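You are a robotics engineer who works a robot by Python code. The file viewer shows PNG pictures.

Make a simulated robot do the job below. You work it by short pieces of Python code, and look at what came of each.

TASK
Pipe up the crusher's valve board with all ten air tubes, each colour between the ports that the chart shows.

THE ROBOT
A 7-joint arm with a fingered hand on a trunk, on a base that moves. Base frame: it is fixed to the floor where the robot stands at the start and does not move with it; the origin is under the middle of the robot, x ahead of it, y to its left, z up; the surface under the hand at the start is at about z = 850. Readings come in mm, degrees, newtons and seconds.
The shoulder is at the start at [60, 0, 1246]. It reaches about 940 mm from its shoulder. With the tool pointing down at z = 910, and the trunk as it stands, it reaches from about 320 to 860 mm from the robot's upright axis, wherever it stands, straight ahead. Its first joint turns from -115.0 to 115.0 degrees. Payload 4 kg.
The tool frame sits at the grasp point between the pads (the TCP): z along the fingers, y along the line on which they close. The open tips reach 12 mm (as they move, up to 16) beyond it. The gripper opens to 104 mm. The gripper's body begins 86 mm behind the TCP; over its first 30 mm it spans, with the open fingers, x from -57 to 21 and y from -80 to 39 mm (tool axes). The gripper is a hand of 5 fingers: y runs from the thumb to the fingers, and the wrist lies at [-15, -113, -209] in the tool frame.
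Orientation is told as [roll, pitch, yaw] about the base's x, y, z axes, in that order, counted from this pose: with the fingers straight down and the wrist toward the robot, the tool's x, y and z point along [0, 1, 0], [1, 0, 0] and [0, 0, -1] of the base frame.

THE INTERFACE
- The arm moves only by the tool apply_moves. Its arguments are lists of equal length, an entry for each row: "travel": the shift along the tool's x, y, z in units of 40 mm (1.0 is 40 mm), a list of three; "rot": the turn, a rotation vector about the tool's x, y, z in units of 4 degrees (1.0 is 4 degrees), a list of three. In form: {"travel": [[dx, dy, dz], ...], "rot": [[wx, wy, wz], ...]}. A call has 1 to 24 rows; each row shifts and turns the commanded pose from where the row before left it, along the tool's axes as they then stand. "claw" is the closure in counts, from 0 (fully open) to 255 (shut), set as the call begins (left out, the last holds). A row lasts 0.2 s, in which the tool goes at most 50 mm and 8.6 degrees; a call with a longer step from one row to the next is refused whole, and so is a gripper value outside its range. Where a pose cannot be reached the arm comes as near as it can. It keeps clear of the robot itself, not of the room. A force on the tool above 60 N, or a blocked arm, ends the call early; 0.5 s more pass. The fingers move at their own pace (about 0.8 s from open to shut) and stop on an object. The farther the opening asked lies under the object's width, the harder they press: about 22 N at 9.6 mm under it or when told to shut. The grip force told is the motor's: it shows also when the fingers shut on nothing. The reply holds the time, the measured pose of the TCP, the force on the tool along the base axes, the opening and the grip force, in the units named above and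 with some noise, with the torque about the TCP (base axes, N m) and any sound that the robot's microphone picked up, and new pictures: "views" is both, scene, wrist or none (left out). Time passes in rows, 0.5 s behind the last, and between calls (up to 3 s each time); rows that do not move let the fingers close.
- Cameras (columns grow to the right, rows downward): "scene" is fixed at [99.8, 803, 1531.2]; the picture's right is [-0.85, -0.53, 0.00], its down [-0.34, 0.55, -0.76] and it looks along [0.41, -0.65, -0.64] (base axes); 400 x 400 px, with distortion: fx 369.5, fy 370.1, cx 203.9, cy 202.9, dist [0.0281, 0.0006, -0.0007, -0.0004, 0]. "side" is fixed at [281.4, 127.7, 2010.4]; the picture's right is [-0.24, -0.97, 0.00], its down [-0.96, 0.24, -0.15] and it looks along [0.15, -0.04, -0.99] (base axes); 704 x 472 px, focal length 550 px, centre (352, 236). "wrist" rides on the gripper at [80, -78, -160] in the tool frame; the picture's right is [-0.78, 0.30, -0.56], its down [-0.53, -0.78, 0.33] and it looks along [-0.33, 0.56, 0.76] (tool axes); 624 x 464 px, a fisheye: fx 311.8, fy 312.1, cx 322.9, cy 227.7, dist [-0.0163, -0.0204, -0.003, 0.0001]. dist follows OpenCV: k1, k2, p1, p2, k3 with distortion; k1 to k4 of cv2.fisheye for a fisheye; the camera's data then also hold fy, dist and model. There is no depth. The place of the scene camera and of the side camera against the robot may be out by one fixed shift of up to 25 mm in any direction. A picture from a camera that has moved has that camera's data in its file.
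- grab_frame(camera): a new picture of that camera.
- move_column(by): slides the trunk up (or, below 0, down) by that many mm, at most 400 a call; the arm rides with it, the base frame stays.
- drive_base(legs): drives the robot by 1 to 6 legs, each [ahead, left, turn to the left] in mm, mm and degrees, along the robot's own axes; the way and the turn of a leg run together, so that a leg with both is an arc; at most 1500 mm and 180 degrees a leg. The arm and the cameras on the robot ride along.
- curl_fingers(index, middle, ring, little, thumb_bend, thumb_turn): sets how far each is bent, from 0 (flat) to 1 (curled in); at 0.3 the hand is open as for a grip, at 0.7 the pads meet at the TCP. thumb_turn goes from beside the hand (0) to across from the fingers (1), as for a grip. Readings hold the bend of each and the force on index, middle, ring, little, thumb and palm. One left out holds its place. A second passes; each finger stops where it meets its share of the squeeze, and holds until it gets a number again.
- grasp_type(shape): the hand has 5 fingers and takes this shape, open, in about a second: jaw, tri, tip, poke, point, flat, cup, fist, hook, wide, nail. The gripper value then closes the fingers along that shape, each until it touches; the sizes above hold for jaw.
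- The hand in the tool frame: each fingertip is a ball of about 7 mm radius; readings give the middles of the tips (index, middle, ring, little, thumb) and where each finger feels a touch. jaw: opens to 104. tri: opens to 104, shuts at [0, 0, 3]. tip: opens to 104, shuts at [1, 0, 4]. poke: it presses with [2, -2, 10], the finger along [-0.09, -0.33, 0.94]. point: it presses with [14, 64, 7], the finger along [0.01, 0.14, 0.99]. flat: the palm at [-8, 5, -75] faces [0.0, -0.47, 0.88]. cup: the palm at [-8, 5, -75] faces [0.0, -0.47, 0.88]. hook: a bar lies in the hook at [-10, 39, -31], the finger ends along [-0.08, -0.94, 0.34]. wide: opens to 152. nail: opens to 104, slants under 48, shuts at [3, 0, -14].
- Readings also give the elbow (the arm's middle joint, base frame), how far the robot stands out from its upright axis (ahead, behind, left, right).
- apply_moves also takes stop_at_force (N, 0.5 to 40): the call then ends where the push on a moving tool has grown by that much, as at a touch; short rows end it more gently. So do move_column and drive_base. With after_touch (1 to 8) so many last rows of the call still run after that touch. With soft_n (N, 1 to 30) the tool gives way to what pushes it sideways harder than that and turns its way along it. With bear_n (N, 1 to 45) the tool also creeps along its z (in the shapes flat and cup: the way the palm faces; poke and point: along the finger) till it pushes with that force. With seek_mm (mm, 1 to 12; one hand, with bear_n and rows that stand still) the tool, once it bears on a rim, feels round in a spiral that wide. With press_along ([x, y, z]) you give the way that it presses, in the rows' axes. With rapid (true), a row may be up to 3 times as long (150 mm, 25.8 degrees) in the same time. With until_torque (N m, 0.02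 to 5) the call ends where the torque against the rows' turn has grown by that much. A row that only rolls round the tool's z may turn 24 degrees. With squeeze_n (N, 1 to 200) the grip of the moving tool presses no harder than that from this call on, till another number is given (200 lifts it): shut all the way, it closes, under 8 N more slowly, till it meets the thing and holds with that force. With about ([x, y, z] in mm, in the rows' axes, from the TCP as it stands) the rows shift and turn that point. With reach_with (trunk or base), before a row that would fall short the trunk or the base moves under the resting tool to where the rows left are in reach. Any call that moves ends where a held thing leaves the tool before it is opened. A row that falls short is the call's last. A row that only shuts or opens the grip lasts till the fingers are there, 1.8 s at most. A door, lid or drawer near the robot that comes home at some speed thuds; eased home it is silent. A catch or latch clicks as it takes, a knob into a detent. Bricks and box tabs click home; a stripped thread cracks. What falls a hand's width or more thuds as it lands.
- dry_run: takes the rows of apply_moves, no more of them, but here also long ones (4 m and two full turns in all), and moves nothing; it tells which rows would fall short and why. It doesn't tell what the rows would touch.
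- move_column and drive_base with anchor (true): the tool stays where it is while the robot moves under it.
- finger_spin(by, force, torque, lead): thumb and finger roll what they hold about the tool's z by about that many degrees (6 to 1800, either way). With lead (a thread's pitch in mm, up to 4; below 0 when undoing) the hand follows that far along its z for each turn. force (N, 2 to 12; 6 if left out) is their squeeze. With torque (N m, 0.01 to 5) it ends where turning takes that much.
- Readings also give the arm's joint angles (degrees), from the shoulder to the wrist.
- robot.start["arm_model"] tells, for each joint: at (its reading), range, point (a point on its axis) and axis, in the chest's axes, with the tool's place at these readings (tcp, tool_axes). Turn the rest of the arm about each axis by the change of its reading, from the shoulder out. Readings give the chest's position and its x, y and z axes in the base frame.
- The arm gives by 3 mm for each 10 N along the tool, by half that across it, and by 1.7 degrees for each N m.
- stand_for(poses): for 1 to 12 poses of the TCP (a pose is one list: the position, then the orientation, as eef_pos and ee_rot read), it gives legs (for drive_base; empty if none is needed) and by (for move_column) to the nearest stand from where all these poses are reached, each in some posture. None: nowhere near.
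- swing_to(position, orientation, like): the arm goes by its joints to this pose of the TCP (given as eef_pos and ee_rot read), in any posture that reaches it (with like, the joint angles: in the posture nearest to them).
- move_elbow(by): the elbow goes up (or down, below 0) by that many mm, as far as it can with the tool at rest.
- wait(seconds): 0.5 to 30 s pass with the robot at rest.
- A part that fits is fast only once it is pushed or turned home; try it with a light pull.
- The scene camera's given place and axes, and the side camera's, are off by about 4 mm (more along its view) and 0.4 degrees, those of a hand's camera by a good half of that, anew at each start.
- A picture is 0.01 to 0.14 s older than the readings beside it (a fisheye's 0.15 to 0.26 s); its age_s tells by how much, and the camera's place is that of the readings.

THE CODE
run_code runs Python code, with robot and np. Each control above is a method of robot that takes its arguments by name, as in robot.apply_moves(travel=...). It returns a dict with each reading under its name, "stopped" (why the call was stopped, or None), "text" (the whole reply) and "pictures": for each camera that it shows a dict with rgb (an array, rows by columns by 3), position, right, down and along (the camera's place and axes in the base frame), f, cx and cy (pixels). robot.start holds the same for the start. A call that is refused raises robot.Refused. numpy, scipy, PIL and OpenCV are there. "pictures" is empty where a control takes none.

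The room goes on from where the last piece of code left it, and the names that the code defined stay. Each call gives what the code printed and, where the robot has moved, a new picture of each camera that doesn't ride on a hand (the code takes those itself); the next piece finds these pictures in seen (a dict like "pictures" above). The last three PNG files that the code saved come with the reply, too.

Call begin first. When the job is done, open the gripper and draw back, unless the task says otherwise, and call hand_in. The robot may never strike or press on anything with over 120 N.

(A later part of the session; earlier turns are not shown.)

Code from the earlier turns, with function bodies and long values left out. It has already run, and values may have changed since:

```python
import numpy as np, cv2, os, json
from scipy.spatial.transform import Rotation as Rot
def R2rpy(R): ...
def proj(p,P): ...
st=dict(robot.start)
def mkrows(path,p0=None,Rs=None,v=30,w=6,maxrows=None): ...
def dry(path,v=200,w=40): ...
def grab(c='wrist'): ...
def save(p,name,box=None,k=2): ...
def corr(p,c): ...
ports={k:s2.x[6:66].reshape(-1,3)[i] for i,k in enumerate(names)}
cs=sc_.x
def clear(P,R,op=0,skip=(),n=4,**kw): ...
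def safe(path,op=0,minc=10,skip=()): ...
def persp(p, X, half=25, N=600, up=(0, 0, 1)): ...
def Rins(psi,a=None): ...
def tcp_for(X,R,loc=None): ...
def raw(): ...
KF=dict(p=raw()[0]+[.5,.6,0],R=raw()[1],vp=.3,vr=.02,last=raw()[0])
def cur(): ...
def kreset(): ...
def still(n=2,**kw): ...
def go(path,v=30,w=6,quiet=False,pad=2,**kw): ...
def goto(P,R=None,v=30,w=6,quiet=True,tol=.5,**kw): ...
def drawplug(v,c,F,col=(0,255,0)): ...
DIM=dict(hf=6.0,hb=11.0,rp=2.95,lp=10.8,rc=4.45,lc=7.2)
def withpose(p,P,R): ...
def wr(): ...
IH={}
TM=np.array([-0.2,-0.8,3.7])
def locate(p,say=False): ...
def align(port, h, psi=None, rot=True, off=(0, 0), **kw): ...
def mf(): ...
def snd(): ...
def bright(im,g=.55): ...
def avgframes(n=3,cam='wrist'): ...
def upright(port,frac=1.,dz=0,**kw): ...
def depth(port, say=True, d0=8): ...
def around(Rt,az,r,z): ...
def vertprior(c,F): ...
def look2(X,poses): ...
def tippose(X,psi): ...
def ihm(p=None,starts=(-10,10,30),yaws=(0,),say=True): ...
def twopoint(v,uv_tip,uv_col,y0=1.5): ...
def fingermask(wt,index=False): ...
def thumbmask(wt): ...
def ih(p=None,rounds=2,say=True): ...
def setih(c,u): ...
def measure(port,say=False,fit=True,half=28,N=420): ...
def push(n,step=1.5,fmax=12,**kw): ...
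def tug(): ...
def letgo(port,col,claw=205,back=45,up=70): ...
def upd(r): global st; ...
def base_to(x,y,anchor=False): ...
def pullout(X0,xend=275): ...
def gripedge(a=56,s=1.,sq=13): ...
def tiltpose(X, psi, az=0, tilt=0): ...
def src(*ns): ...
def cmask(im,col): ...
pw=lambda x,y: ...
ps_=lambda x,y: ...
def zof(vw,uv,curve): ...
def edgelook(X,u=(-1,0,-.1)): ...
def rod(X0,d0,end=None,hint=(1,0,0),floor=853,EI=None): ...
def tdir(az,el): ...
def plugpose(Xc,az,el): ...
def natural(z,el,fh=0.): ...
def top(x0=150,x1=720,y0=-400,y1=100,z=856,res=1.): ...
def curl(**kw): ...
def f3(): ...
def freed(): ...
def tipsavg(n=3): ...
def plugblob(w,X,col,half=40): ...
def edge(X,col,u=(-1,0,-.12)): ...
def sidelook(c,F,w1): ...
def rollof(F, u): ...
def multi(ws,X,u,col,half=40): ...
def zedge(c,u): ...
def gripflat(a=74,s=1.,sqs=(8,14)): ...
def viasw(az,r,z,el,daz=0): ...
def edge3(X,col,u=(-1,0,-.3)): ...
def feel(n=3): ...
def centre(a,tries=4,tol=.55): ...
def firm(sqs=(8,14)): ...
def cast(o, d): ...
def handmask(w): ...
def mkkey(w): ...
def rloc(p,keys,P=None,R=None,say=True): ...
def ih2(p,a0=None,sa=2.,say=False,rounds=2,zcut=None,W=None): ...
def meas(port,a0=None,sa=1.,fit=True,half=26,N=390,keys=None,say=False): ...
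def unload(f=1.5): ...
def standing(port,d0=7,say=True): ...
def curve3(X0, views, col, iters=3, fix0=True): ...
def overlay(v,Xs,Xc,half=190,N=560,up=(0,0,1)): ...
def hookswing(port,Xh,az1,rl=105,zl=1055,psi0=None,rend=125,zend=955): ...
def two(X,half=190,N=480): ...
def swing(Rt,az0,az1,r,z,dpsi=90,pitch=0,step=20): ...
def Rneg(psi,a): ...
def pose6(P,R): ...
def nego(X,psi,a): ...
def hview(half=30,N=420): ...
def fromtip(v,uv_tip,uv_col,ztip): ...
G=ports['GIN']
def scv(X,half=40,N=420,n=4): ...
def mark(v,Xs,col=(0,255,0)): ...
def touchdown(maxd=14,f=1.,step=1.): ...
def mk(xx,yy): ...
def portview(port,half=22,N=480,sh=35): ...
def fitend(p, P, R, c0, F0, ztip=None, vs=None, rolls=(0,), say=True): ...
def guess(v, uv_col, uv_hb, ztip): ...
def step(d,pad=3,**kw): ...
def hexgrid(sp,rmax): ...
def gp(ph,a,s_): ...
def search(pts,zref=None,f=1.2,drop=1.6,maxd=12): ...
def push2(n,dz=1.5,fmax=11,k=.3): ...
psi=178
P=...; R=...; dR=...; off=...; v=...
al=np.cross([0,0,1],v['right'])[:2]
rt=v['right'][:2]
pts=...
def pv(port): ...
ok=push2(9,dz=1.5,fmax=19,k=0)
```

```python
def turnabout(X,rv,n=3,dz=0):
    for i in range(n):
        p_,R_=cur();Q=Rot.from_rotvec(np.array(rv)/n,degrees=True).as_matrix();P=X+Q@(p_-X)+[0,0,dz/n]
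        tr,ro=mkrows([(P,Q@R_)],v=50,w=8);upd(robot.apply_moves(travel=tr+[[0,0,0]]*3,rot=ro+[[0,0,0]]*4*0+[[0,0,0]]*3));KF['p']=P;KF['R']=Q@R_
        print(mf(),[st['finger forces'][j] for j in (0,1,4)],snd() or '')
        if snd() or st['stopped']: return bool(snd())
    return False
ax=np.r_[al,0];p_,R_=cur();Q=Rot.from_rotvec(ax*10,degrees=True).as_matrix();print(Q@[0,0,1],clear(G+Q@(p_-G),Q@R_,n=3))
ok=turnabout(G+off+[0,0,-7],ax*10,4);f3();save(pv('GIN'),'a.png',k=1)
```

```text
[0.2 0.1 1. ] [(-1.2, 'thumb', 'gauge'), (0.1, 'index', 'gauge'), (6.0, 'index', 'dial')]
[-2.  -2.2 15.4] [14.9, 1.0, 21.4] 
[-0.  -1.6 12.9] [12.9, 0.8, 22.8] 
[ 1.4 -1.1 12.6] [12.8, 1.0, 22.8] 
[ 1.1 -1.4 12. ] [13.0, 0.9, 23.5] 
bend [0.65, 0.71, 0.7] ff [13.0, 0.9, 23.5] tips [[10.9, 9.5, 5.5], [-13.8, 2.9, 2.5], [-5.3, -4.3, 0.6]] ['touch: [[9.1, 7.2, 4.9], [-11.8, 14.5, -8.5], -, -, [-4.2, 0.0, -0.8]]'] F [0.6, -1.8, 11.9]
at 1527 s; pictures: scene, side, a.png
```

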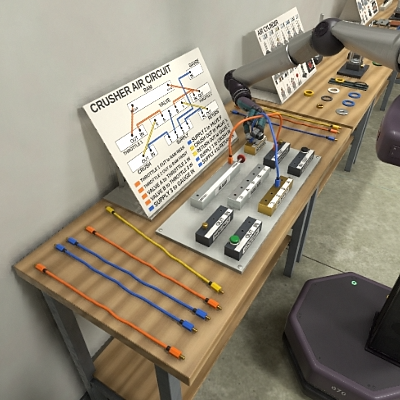

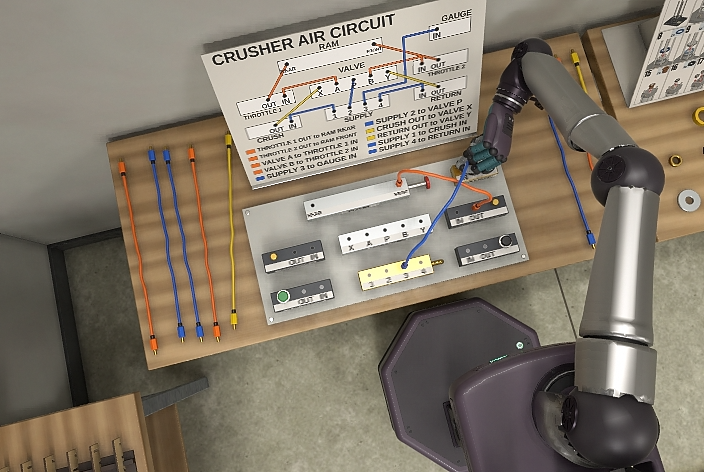

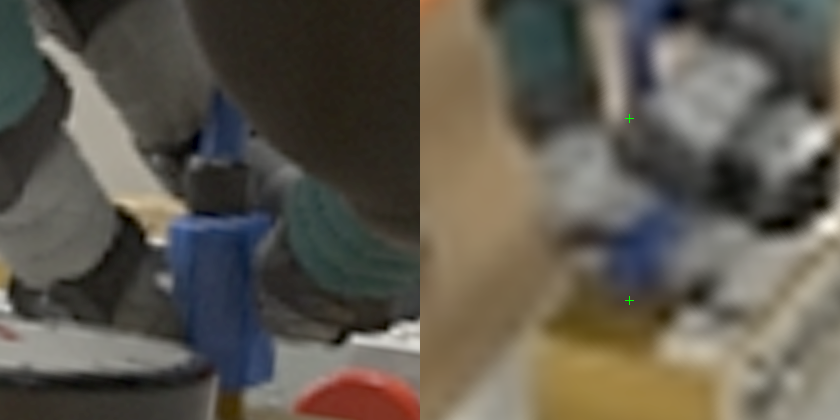

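```python
ok=push2(5,dz=1.3,fmax=20,k=.2);f3()
p=avgframes(3);w=withpose(p,cur()[0]-off,dR@cur()[1]);save(np.hstack([bright(persp(w,G+[0,0,12],28,420)['rgb'],.7),pv('GIN')[:,420:],bright(mark(persp(corr(avgframes(6,'side'),cs),G+[0,0,20],40,420,up=(1,0,0)),[G,G+[0,0,35]]),.8)]),'a.png',k=1)
```

```text
1.3 [-0.1 -0.8 14.7] [13.2, 1.1, 23.1]  | 2.6 [-0.5 -0.9 16.7] [13.5, 0.5, 23.1]  | 3.9 [-0.1 -1.1 19.3] [15.6, 0.6, 23.5]  | !! 1531.0 [0.7, 0.7, 22.7] None
5.2 [-0.   0.8 21.8] [17.3, 0.7, 24.0]  | 
bend [0.65, 0.71, 0.7] ff [17.3, 0.7, 24.0] tips [[10.2, 9.7, 4.9], [-13.2, 3.8, 2.2], [-5.3, -4.3, 0.6]] ['touch: [[9.6, 7.7, 7.1], [-12.2, 15.1, -9.4], -, -, [-5.1, -0.1, 0.0]]'] F [0.7, 0.7, 22.7]
at 1531 s; pictures: scene, side, a.png
```

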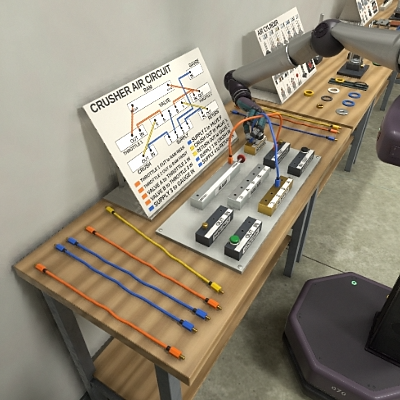

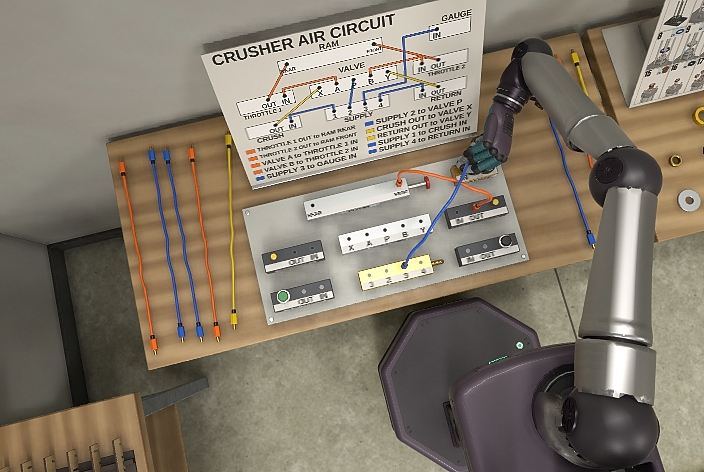

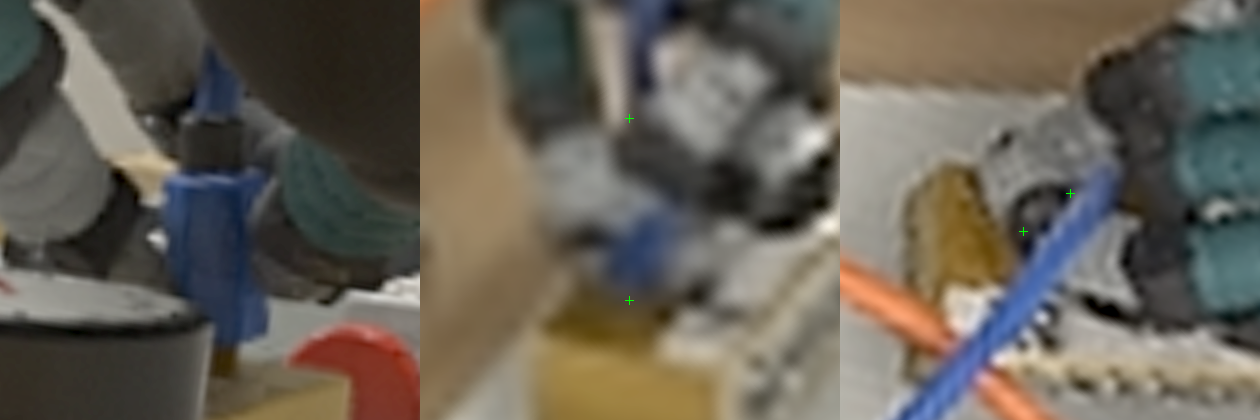

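```python
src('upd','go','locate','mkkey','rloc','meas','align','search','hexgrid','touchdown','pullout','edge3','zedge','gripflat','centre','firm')
still(3);f3();print(mf(),cur()[0],R2rpy(cur()[1]),off,dR)
save(pv('GIN'),'a.png',k=1.4);save(bright(grab()['rgb'],.7),'b.png',k=1.5)
```

```text
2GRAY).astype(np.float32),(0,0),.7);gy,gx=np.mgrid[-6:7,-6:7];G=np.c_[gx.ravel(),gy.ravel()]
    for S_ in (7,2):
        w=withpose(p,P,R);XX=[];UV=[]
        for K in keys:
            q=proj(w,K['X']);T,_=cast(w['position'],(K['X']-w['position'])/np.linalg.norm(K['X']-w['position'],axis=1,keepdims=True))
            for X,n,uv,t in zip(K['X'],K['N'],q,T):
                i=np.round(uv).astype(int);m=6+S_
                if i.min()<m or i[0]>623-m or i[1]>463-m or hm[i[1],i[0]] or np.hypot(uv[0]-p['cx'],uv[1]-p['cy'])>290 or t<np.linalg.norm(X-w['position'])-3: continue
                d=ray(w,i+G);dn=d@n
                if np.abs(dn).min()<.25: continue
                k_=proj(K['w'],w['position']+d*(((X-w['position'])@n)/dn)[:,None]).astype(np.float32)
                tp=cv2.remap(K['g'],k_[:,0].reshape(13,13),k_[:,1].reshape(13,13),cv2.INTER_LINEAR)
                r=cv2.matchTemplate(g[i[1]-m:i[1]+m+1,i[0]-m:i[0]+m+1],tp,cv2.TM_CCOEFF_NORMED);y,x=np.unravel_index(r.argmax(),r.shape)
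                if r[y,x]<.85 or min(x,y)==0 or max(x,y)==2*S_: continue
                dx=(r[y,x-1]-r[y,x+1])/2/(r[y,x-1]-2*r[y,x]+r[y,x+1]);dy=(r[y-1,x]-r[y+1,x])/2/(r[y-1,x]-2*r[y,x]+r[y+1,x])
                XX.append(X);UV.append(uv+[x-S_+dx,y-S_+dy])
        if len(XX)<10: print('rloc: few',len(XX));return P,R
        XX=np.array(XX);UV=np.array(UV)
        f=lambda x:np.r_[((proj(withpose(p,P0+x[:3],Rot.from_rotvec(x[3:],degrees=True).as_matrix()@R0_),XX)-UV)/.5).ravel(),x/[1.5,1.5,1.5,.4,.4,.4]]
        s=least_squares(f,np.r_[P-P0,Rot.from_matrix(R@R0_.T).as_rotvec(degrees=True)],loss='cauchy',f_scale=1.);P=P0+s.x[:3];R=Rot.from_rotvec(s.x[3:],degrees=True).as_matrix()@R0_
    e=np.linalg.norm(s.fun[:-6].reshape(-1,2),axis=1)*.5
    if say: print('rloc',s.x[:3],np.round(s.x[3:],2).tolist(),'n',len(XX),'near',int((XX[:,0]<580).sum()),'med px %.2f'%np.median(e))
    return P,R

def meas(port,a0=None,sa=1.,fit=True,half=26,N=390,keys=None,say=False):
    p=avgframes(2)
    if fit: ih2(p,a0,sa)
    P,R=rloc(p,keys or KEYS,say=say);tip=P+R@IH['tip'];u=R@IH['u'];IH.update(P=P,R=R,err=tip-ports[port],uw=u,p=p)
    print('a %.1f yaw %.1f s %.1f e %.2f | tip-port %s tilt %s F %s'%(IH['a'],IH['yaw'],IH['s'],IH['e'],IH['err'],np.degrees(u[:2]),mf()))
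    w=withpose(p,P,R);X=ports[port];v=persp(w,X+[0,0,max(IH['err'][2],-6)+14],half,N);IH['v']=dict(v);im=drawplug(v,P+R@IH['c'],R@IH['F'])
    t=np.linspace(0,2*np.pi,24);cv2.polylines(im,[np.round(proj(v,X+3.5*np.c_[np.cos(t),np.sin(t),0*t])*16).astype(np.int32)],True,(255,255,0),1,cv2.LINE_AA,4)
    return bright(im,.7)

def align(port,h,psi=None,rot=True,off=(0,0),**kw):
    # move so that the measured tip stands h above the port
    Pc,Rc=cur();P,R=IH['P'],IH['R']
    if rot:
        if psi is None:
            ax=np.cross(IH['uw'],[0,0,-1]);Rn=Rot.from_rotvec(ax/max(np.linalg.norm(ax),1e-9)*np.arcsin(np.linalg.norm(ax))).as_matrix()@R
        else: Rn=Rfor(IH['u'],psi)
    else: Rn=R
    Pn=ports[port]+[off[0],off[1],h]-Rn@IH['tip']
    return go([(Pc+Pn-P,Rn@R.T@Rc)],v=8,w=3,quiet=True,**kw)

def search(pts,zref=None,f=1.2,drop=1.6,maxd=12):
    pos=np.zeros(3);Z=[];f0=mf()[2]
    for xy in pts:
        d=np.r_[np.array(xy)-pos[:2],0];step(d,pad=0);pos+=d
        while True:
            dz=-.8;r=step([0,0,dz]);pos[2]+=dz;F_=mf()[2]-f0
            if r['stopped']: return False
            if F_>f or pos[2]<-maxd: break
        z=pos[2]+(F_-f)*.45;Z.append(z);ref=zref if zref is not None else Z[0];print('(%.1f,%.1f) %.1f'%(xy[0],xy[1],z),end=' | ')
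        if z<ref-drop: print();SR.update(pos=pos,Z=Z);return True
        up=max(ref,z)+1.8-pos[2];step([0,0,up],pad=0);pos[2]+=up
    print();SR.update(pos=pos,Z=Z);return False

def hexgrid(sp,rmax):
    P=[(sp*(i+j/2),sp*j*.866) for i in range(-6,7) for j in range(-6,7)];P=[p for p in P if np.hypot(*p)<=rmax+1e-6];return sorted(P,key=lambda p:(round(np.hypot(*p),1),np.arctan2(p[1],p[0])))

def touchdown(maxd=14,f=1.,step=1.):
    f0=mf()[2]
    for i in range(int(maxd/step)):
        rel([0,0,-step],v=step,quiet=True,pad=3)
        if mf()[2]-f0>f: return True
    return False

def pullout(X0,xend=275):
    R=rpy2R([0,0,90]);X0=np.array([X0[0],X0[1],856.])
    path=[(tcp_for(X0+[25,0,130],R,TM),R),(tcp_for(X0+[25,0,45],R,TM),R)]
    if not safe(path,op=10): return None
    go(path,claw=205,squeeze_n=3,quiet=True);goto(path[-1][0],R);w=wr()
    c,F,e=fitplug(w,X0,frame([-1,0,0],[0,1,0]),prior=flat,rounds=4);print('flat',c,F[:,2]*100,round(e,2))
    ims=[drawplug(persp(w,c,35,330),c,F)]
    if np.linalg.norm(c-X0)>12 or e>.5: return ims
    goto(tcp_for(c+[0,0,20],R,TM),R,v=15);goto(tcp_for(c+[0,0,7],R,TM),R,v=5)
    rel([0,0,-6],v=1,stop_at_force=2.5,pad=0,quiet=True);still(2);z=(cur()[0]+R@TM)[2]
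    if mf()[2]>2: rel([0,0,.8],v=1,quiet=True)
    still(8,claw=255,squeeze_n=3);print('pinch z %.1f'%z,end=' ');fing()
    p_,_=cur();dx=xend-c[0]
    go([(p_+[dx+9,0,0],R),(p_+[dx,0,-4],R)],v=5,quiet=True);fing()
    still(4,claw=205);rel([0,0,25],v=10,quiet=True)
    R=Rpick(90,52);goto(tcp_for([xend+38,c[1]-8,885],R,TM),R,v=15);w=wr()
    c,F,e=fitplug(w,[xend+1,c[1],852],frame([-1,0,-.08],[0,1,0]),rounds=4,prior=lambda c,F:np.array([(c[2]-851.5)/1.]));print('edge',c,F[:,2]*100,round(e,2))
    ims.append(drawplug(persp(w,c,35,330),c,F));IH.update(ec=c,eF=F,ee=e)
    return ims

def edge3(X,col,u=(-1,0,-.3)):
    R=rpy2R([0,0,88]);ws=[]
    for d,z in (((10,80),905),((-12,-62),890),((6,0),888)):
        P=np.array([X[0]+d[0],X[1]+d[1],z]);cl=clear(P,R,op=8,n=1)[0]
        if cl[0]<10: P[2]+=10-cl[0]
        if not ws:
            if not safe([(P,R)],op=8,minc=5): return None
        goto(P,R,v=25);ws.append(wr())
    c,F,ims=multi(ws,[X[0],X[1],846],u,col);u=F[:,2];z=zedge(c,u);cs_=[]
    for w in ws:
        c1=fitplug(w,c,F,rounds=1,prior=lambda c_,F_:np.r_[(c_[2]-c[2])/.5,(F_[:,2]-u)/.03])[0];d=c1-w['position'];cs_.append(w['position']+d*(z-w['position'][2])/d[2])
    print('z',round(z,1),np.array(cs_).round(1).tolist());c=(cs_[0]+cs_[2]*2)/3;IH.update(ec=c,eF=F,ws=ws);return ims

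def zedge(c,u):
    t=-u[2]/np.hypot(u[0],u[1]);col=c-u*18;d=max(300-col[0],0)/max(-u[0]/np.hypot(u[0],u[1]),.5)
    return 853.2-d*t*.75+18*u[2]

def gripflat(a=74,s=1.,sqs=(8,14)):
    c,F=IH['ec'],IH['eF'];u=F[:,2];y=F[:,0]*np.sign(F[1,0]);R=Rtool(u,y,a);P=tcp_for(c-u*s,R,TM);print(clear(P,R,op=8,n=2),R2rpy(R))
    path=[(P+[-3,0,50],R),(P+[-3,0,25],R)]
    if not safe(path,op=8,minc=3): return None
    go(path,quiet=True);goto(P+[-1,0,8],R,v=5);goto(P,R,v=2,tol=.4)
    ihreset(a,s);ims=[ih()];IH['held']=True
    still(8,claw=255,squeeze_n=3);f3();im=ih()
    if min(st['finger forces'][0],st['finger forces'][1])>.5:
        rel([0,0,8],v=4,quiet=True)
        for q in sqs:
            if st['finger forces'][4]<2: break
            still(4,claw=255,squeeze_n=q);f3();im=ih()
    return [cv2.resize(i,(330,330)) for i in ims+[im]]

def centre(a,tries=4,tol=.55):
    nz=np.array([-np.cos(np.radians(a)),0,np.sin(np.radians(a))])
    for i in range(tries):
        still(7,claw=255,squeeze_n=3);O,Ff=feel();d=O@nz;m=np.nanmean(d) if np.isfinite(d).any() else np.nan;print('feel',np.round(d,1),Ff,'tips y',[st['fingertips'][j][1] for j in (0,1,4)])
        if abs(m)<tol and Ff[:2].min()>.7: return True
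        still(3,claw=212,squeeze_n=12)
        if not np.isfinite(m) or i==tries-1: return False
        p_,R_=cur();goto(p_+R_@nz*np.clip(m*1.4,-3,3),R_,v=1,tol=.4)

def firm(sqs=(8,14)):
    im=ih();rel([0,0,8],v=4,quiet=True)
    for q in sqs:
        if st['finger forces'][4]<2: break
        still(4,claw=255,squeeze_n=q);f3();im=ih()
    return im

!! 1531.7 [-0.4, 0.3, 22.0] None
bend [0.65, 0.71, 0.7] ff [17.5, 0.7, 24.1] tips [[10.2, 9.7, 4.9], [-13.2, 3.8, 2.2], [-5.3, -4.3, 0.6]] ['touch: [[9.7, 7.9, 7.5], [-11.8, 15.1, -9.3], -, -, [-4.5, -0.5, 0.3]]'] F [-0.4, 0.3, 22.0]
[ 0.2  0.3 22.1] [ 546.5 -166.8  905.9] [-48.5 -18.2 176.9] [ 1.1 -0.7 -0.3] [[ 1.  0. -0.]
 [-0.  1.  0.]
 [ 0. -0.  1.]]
at 1532 s; pictures: scene, side, a.png, b.png
```

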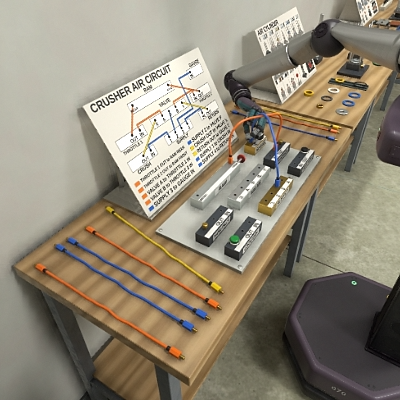

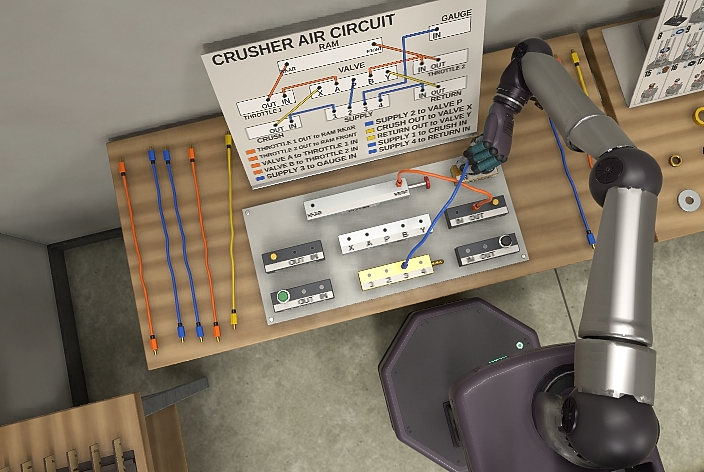

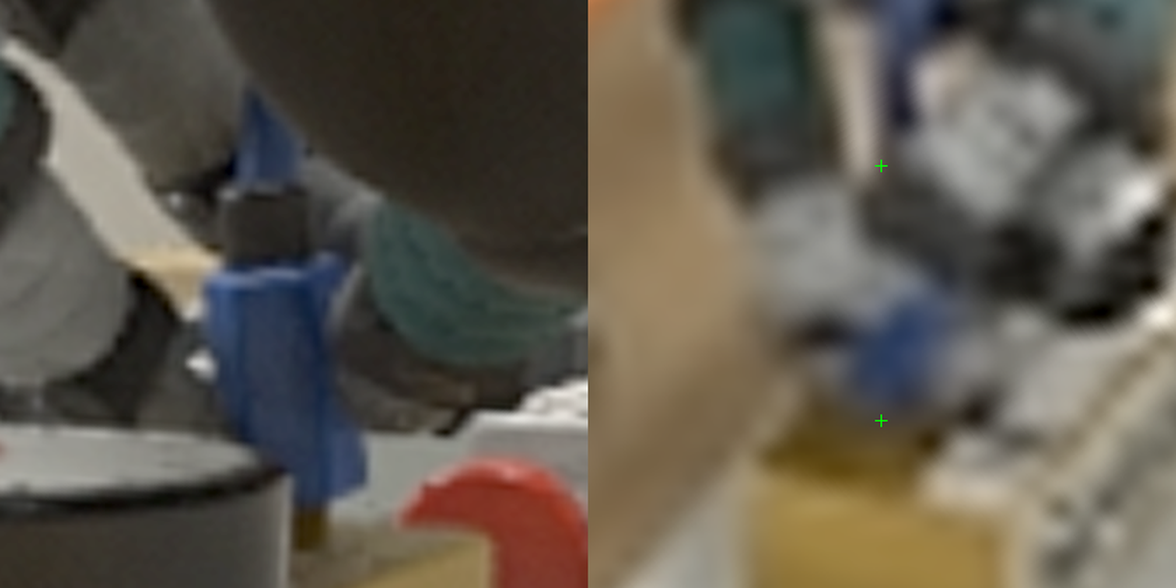

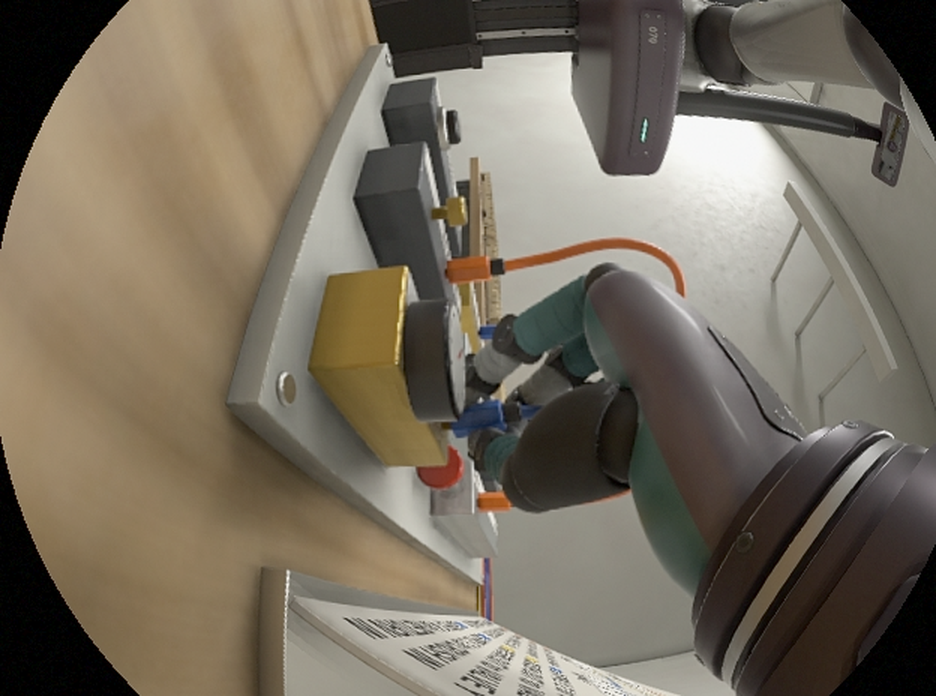

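```python
def tipsw():
    P,R=cur();return np.array([P+R@np.array(st['fingertips'][j]) for j in (0,1,4)])
print(tipsw()+off-G, st.get('torque'), [k for k in st])
print(st['text'][-900:])
ims=[pv('GIN')[:,:420]]
for d in ([0,1,0],[0,1,0],[0,-2,0],[0,-1,0],[0,-1,0],[0,2,0]):
    step(d);print(d,mf(),[st['finger forces'][j] for j in (0,1,4)],snd())
    if snd(): break
    if len(ims)<3 and abs(d[1])==1 and d!=globals().get('_ld'): _ld=d
    elif abs(d[1])==1: ims.append(pv('GIN')[:,:420])
save(np.hstack(ims),'a.png',k=1)
```

```text
[[-7.  -6.4  6.3]
 [ 5.3  6.4 22.8]
 [11.2 -0.3 15.6]] None ['stopped', 'text', 'clock', 'eef_pos', 'ee_rot', 'contact_force', 'mean force', 'wrist_torque', 'gripper_width', 'gripper_force', 'shape', 'bend', 'finger forces', 'fingertips', 'touch', 'joint angles', 'elbow', "joints allow a turn about the tool's z of", 'trunk travel left (down, up)', 'robot x, y, heading', 'stands out', 'chest position', 'chest axes', 'pictures']
clock: 1531.7
eef_pos: [546.5, -166.8, 905.9]
ee_rot: [-48.5, -18.2, 176.9]
contact_force: [-0.4, 0.3, 22.0]
mean force: [0.2, 0.33, 22.07]
wrist_torque: [-0.05, 0.13, -0.01]
gripper_width: 1.7
gripper_force: 19.8
shape: tri
bend: [0.65, 0.71, 1.0, 1.0, 0.7, 1.0]
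finger forces: [17.5, 0.7, 0.0, 0.0, 24.1, 0.1]
fingertips: [[10.2, 9.7, 4.9], [-13.2, 3.8, 2.2], [-25.0, -3.8, -65.4], [-36.2, -6.9, -70.5], [-5.3, -4.3, 0.6]]
touch: [[9.7, 7.9, 7.5], [-11.8, 15.1, -9.3], -, -, [-4.5, -0.5, 0.3]]
joint angles: [24.5, 95.7, 36.5, 34.3, -0.7, 116.1, 169.5]
elbow: [396.8, -314.5, 1200.5]
joints allow a turn about the tool's z of: [0.0, -200.0]
trunk travel left (down, up): [-815.0, 175.0]
robot x, y, heading: [18.1, -171.0, -0.1]
stands out: [739.0, 276.0, 276.0, 276.0]
chest position: [20.2, -170.0, 1235.7]
chest axes: [[1.0, -0.0019, -0.0007], [0.0019, 1.0, 0.0], [0.0007, 0.0, 1.0]]
!! 1532.6 [-0.8, -3.0, 22.9] None
[0, 1, 0] [-0.6 -2.1 22.6] [19.4, 0.6, 23.5] []
!! 1533.5 [0.4, -2.3, 22.2] None
[0, 1, 0] [-0.7 -3.  22.6] [19.6, 0.7, 23.4] []
!! 1534.4 [0.1, 0.7, 22.7] None
[0, -2, 0] [-0.1  0.1 22.4] [19.1, 0.6, 23.9] []
!! 1535.3 [-3.7, 3.0, 20.6] None
[0, -1, 0] [-2.6  2.9 20.9] [18.3, 0.7, 22.4] []
!! 1536.2 [-3.2, 4.1, 20.9] None
[0, -1, 0] [-2.7  4.1 20.3] [18.0, 0.7, 22.6] []
!! 1537.1 [-1.7, 1.0, 20.2] None
[0, 2, 0] [-2.4  1.4 20. ] [18.6, 0.6, 22.6] []
at 1537 s; pictures: scene, side, a.png
```

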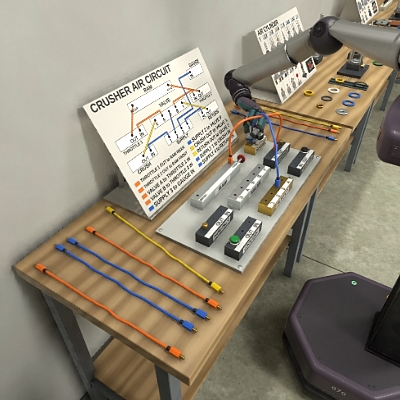

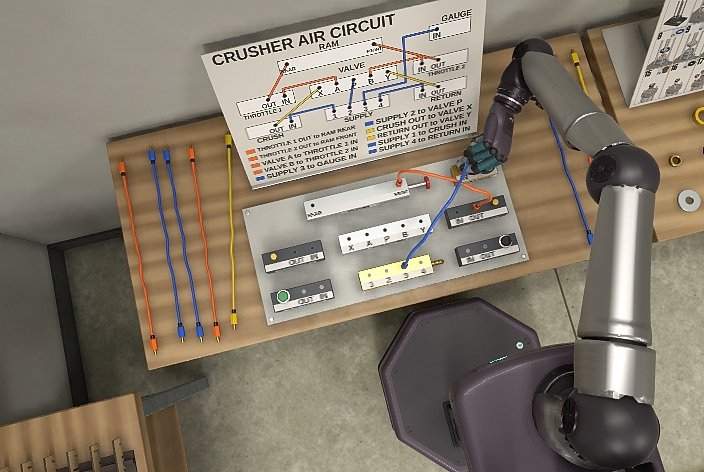

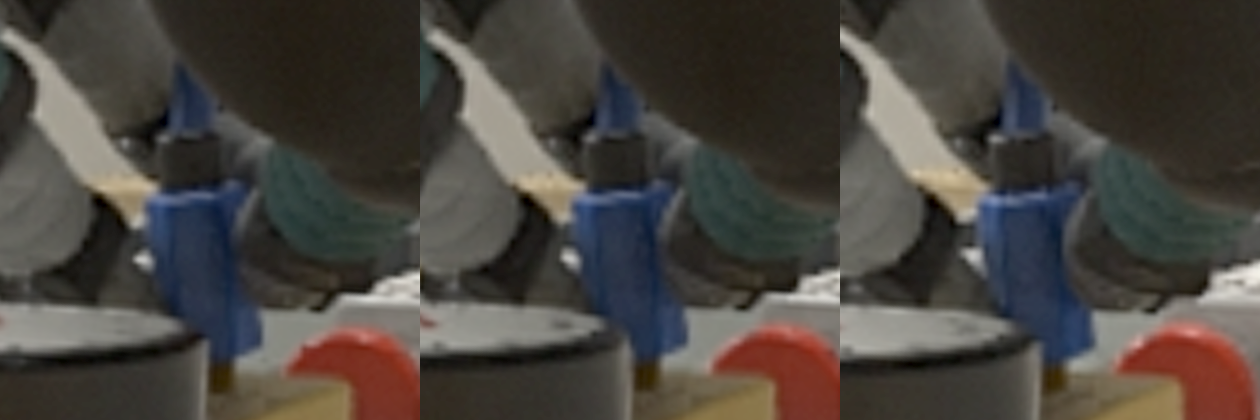

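```python
ims=[]
for i in range(3):
    step([0,0,2.2]);print(mf(),[st['finger forces'][j] for j in (0,1,4)],(tipsw()+off-G).round(1).tolist())
    ims.append(pv('GIN'))
save(np.hstack([i[:,:420] for i in ims]),'a.png',k=1);save(np.hstack([i[:,420:] for i in ims]),'b.png',k=1);print(DIM)
```

```text
[-1.9  0.2 16.1] [16.7, 0.6, 22.4] [[-9.0, -6.4, 8.2], [6.4, 6.2, 25.3], [11.2, -0.3, 17.8]]
[-1.7  0.1 11.8] [14.6, 0.6, 22.4] [[-9.0, -6.4, 10.4], [6.4, 6.2, 27.5], [11.2, -0.3, 20.0]]
[-1.8  1.1  6.9] [14.0, 0.4, 22.0] [[-9.0, -6.4, 12.6], [6.4, 6.2, 29.7], [11.2, -0.3, 22.2]]
{'hf': 6.0, 'hb': 11.0, 'rp': 2.95, 'lp': 10.8, 'rc': 4.45, 'lc': 7.2}
at 1540 s; pictures: scene, side, a.png, b.png
```

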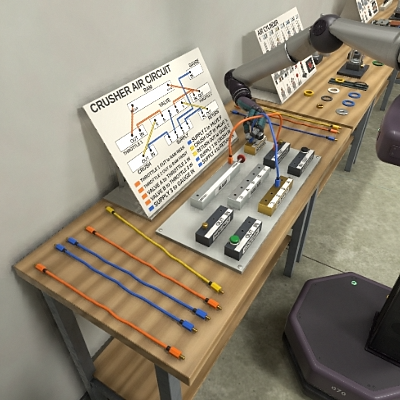

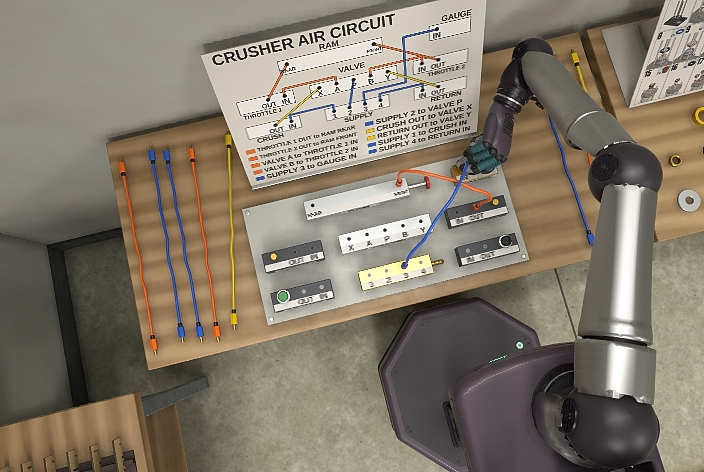

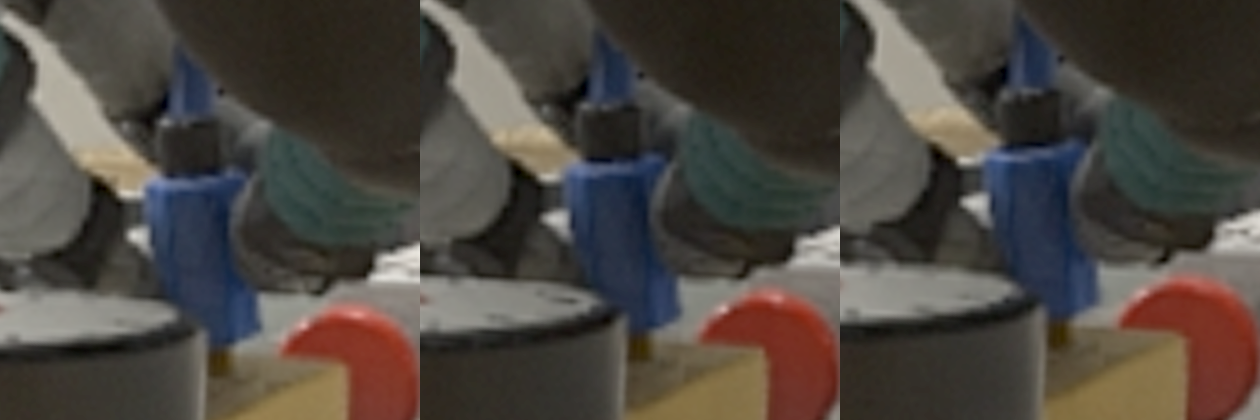

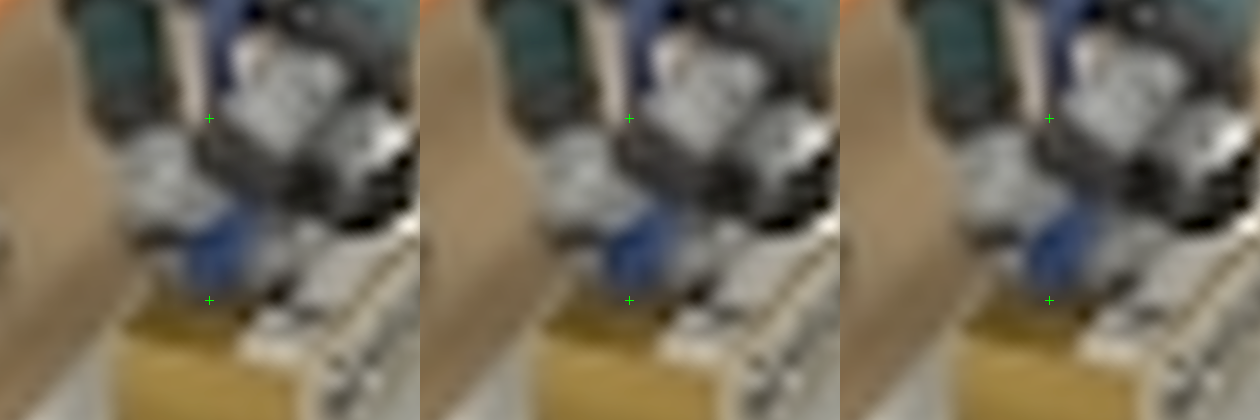

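```python
step([0,0,2.2]);print(mf());step([0,0,.6]);print(mf());still(3);f3()
print(cur()[0],raw()[0],(tipsw()+off-G).round(1).tolist())
w=wr();w=withpose(w,cur()[0]+off,dR@cur()[1])
q=proj(w,G)[0];dn=proj(w,G-[0,0,5])[0]-q;dn/=np.linalg.norm(dn)
v=persp(w,G+[0,0,16],24,480)
save(bright(mark(v,[G+[0,0,z] for z in (0,10,20,30)]),.7),'a.png',k=1)
Rn=Rins(177,44);Pn=tcp_for(G-off+[-2,-.5,24],Rn,TM);print(Pn,clear(Pn,Rn,op=7));print(dry([(Pn,Rn)]))
```

```text
[-1.2  1.4  1.4]
[-1.9  1.9  0.1]
bend [0.65, 0.71, 0.7] ff [13.9, 0.3, 21.8] tips [[10.9, 11.5, 5.4], [-13.6, 2.9, 1.7], [-4.8, -3.1, 0.9]] ['touch: [[9.6, 7.9, 4.4], [-12.0, 13.4, -7.9], -, -, [-4.6, 0.6, 0.5]]'] F [-2.2, 1.4, -0.2]
[ 546.5 -166.1  909. ] [ 546.5 -166.1  909. ] [[-8.9, -5.7, 9.1], [6.4, 7.1, 26.0], [9.8, 0.3, 18.5]]
[ 537.8 -165.9  918.8] [(11.2, 'index', 'gauge'), (13.6, 'index', 'dial'), (17.7, 'thumb', 'gauge'), (18.4, 'thumb', 'dial')]
every row is in reach
fingertips at the last pose, as now bent (base frame): [[527.0, -170.0, 908.0], [536.0, -155.0, 927.0], [541.0, -193.0, 984.0], [543.0, -189.0, 996.0], [542.0, -162.0, 922.0]]
at 1542 s; pictures: scene, side, a.png
```

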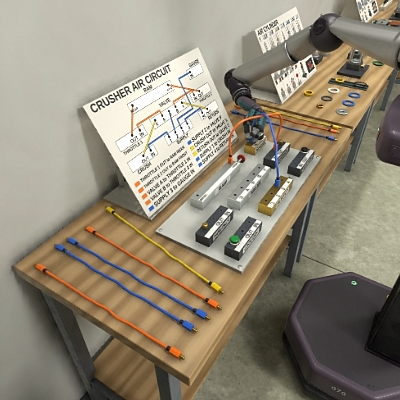

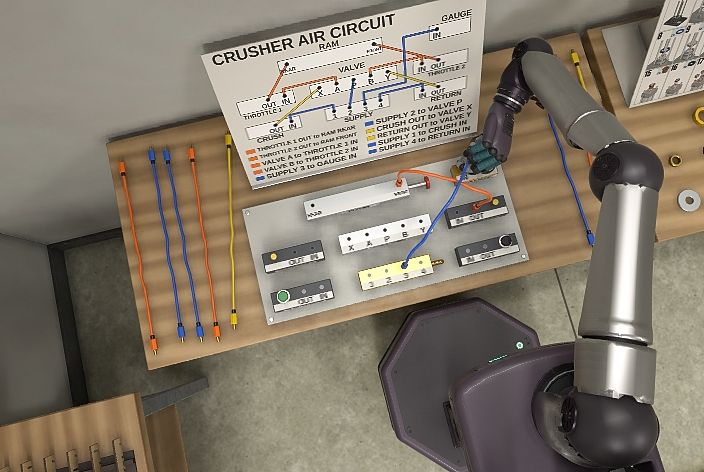

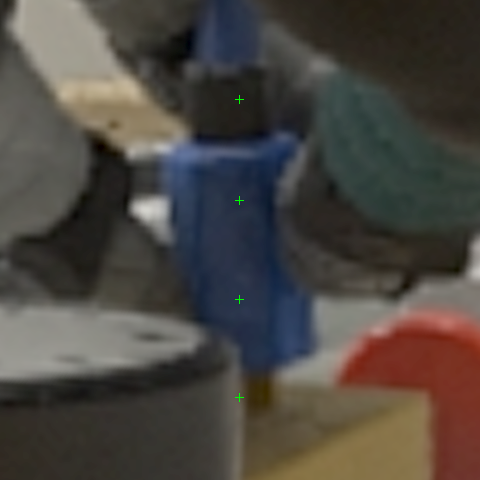

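```python
Pn=tcp_for(G-off+[-.3,-.5,24],Rn,TM)
p_,R_=cur()
tr,ro=mkrows([(Pn,Rn)],v=4,w=5)
upd(robot.apply_moves(travel=[[0,0,0]]+tr+[[0,0,0]]*2,rot=[[0,0,0]]+ro+[[0,0,0]]*2,claw=214,squeeze_n=14));kreset();still(2);f3()
def gv(X=None,h=24,N=480):
    X=G if X is None else X
    w=wr();w=withpose(w,cur()[0]+off,dR@cur()[1]);v=persp(w,X+[0,0,16],h,N);return bright(mark(v,[X+[0,0,z] for z in (0,10,20,30)]),.7)
print((tipsw()+off-G).round(1).tolist())
save(np.hstack([gv(),bright(mark(scv(G+[0,0,20],40,480),[G,G+[0,0,40]]),.8)]),'a.png',k=1)
```

```text
bend [0.64, 0.64, 0.63] ff [0.1, 0.0, 0.0] tips [[8.0, 16.1, 4.7], [-9.6, 14.8, 3.1], [0.0, -16.1, 2.7]] [] F [0.9, -0.1, 0.9]
[[-15.8, -5.8, 17.5], [-13.9, 5.6, 30.9], [16.5, -3.2, 24.6]]
at 1545 s; pictures: scene, side, a.png
```

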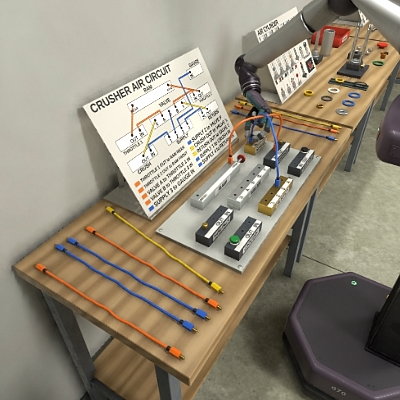

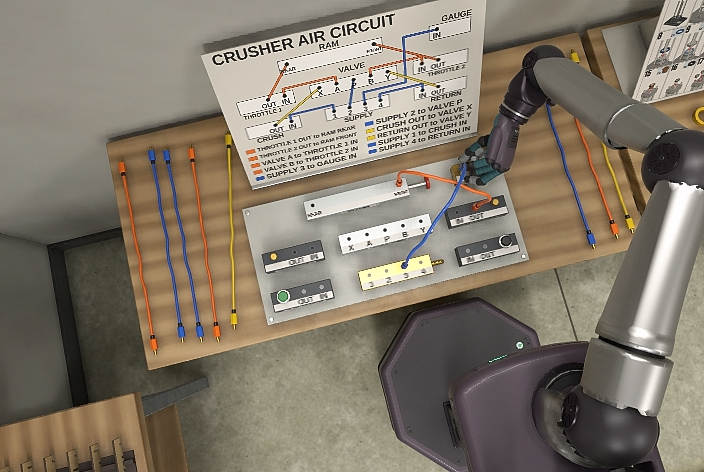

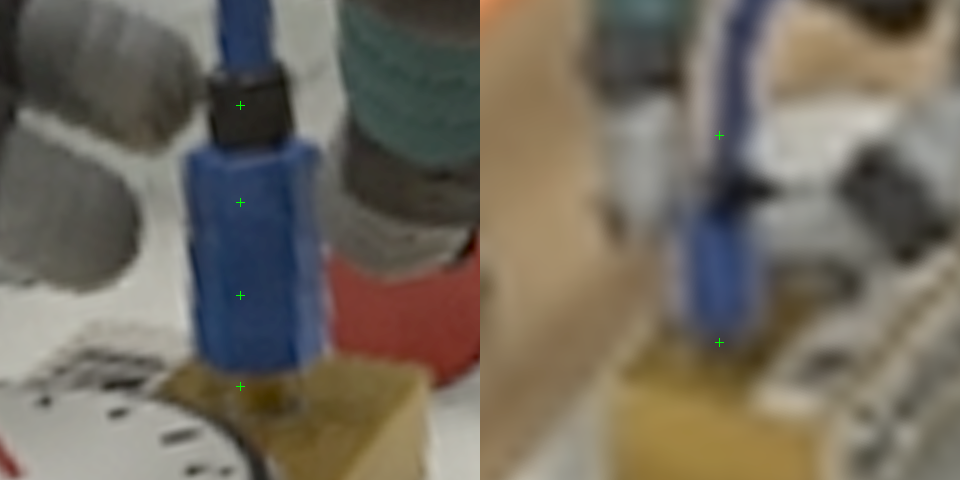

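```python
step([1.2,0,.5]);still(7,claw=255,squeeze_n=3);f3();ims=[gv(N=400)]
print((tipsw()+off-G).round(1).tolist())
if min(st['finger forces'][0],st['finger forces'][1])>.3:
    still(4,claw=255,squeeze_n=12);f3();ims.append(gv(N=400))
save(np.hstack(ims),'a.png',k=1)
```

```text
bend [0.69, 0.68, 0.67] ff [0.7, 3.1, 3.1] tips [[7.9, 8.9, 5.1], [-8.4, 8.6, 3.7], [0.4, -12.7, 2.9]] ['touch: [[7.2, 3.7, 5.4], [-6.3, 3.5, 3.8], -, -, [-1.5, -7.8, 5.1]]'] F [-0.5, -0.1, 0.8]
[[-8.2, -5.6, 17.8], [-7.3, 5.1, 30.2], [13.6, -2.9, 24.7]]
bend [0.7, 0.69, 0.67] ff [2.7, 5.0, 8.0] tips [[9.4, 9.8, 2.5], [-8.7, 8.0, 3.7], [1.3, -11.6, 2.2]] ['touch: [[7.1, 4.1, 5.1], [-7.8, 4.0, 3.6], -, -, [-1.0, -6.8, 4.9]]'] F [-0.4, -1.3, 0.2]
at 1549 s; pictures: scene, side, a.png
```

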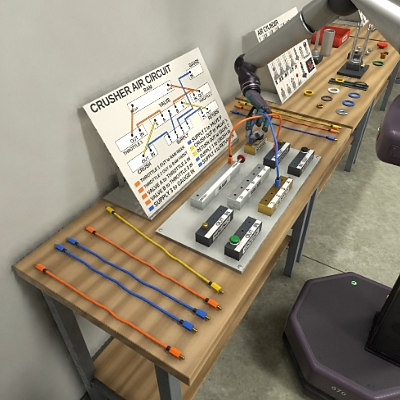

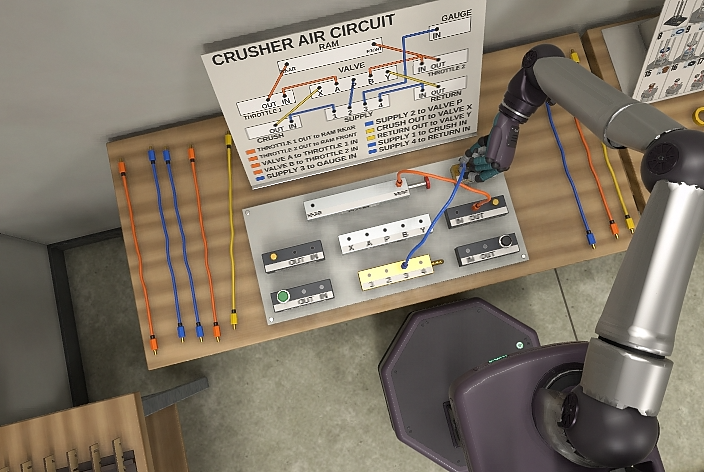

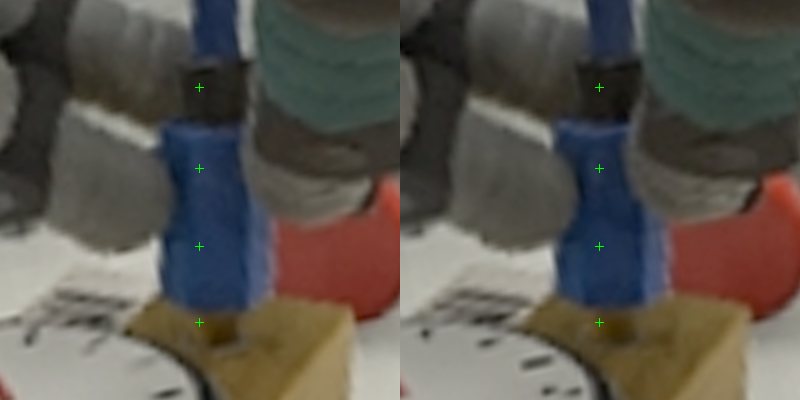

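```python
still(3,claw=255,squeeze_n=17);f3()
ok=push2(9,1.5,21,k=0);f3()
save(gv(N=400),'a.png',k=1)
```

```text
bend [0.69, 0.69, 0.67] ff [4.6, 5.5, 10.0] tips [[9.0, 8.2, 3.7], [-8.7, 8.0, 3.7], [1.3, -11.6, 2.2]] ['touch: [[6.7, 3.5, 4.7], [-8.7, 4.7, 3.4], -, -, [-1.0, -5.6, 4.7]]'] F [-0.7, -0.5, -0.5]
1.5 [ 0.6 -2.1  2.6] [7.4, 9.0, 15.7]  | 3.0 [-0.5 -2.2  8.7] [8.8, 14.5, 17.8]  | 4.5 [-1.2 -2.  11.5] [9.2, 16.4, 18.0]  | 6.0 [-1.6 -2.9 14.6] [9.8, 17.4, 18.9]  | 7.5 [-2.  -2.3 16.7] [9.8, 18.8, 18.8]  | 9.0 [-2.4 -2.1 18.4] [10.0, 19.8, 18.8]  | !! 1556.5 [-2.0, -3.1, 20.4] None
10.5 [-1.9 -2.9 19.8] [9.9, 19.8, 19.5]  | !! 1557.4 [-2.7, -2.1, 21.6] None
12.0 [-2.  -3.1 21.9] [10.2, 21.6, 19.2]  | 
bend [0.71, 0.7, 0.67] ff [10.2, 21.6, 19.2] tips [[8.2, 5.2, 2.1], [-7.5, 7.3, 3.1], [-0.5, -12.1, 2.8]] ['touch: [[6.4, 2.3, 4.6], [-5.5, 4.3, 3.5], -, -, [-2.0, -8.6, 4.0]]'] F [-2.7, -2.1, 21.6]
at 1557 s; pictures: scene, side, a.png
```

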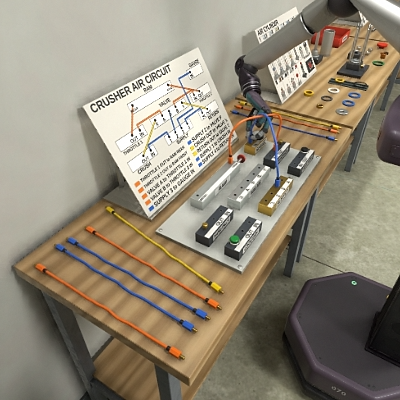

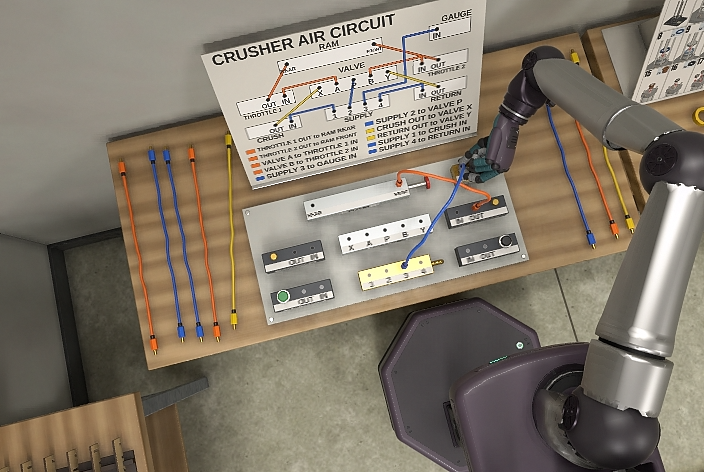

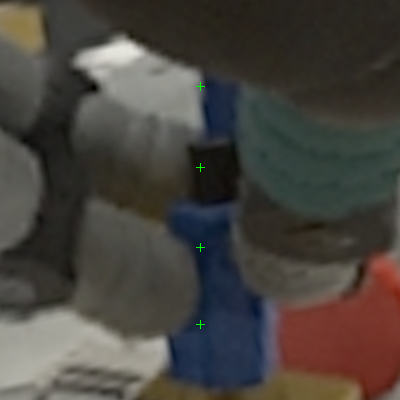

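```python
still(3);ims=[gv(N=400)]
for d in ([-.7,-.8,0],[-.7,-.8,0]):
    step(d);print(mf(),[st['finger forces'][j] for j in (0,1,4)],snd())
    if snd(): break
still(3);ims.append(gv(N=400));f3();print((tipsw()+off-G).round(1).tolist())
save(np.hstack(ims+[bright(mark(scv(G+[0,0,20],40,400),[G,G+[0,0,40]]),.8)]),'a.png',k=1)
```

```text
!! 1558.1 [-2.8, -2.6, 22.7] None
!! 1559.0 [-1.5, -2.3, 22.4] None
[-2.1 -2.9 22.4] [9.7, 21.2, 20.1] []
>> ['heard: snap']
[-0.6 -2.4 14.2] [8.1, 18.0, 18.6] ['heard: snap']
bend [0.71, 0.7, 0.67] ff [8.1, 18.1, 18.8] tips [[8.2, 5.2, 2.1], [-7.5, 7.3, 3.1], [-0.5, -12.1, 2.8]] ['touch: [[5.6, 2.4, 5.3], [-5.4, 3.7, 3.9], -, -, [-2.6, -7.7, 3.9]]'] F [-0.4, -2.9, 13.3]
[[-7.6, -8.7, 14.3], [-9.1, 3.2, 24.6], [10.0, -2.9, 19.9]]
at 1561 s; pictures: scene, side, a.png
```

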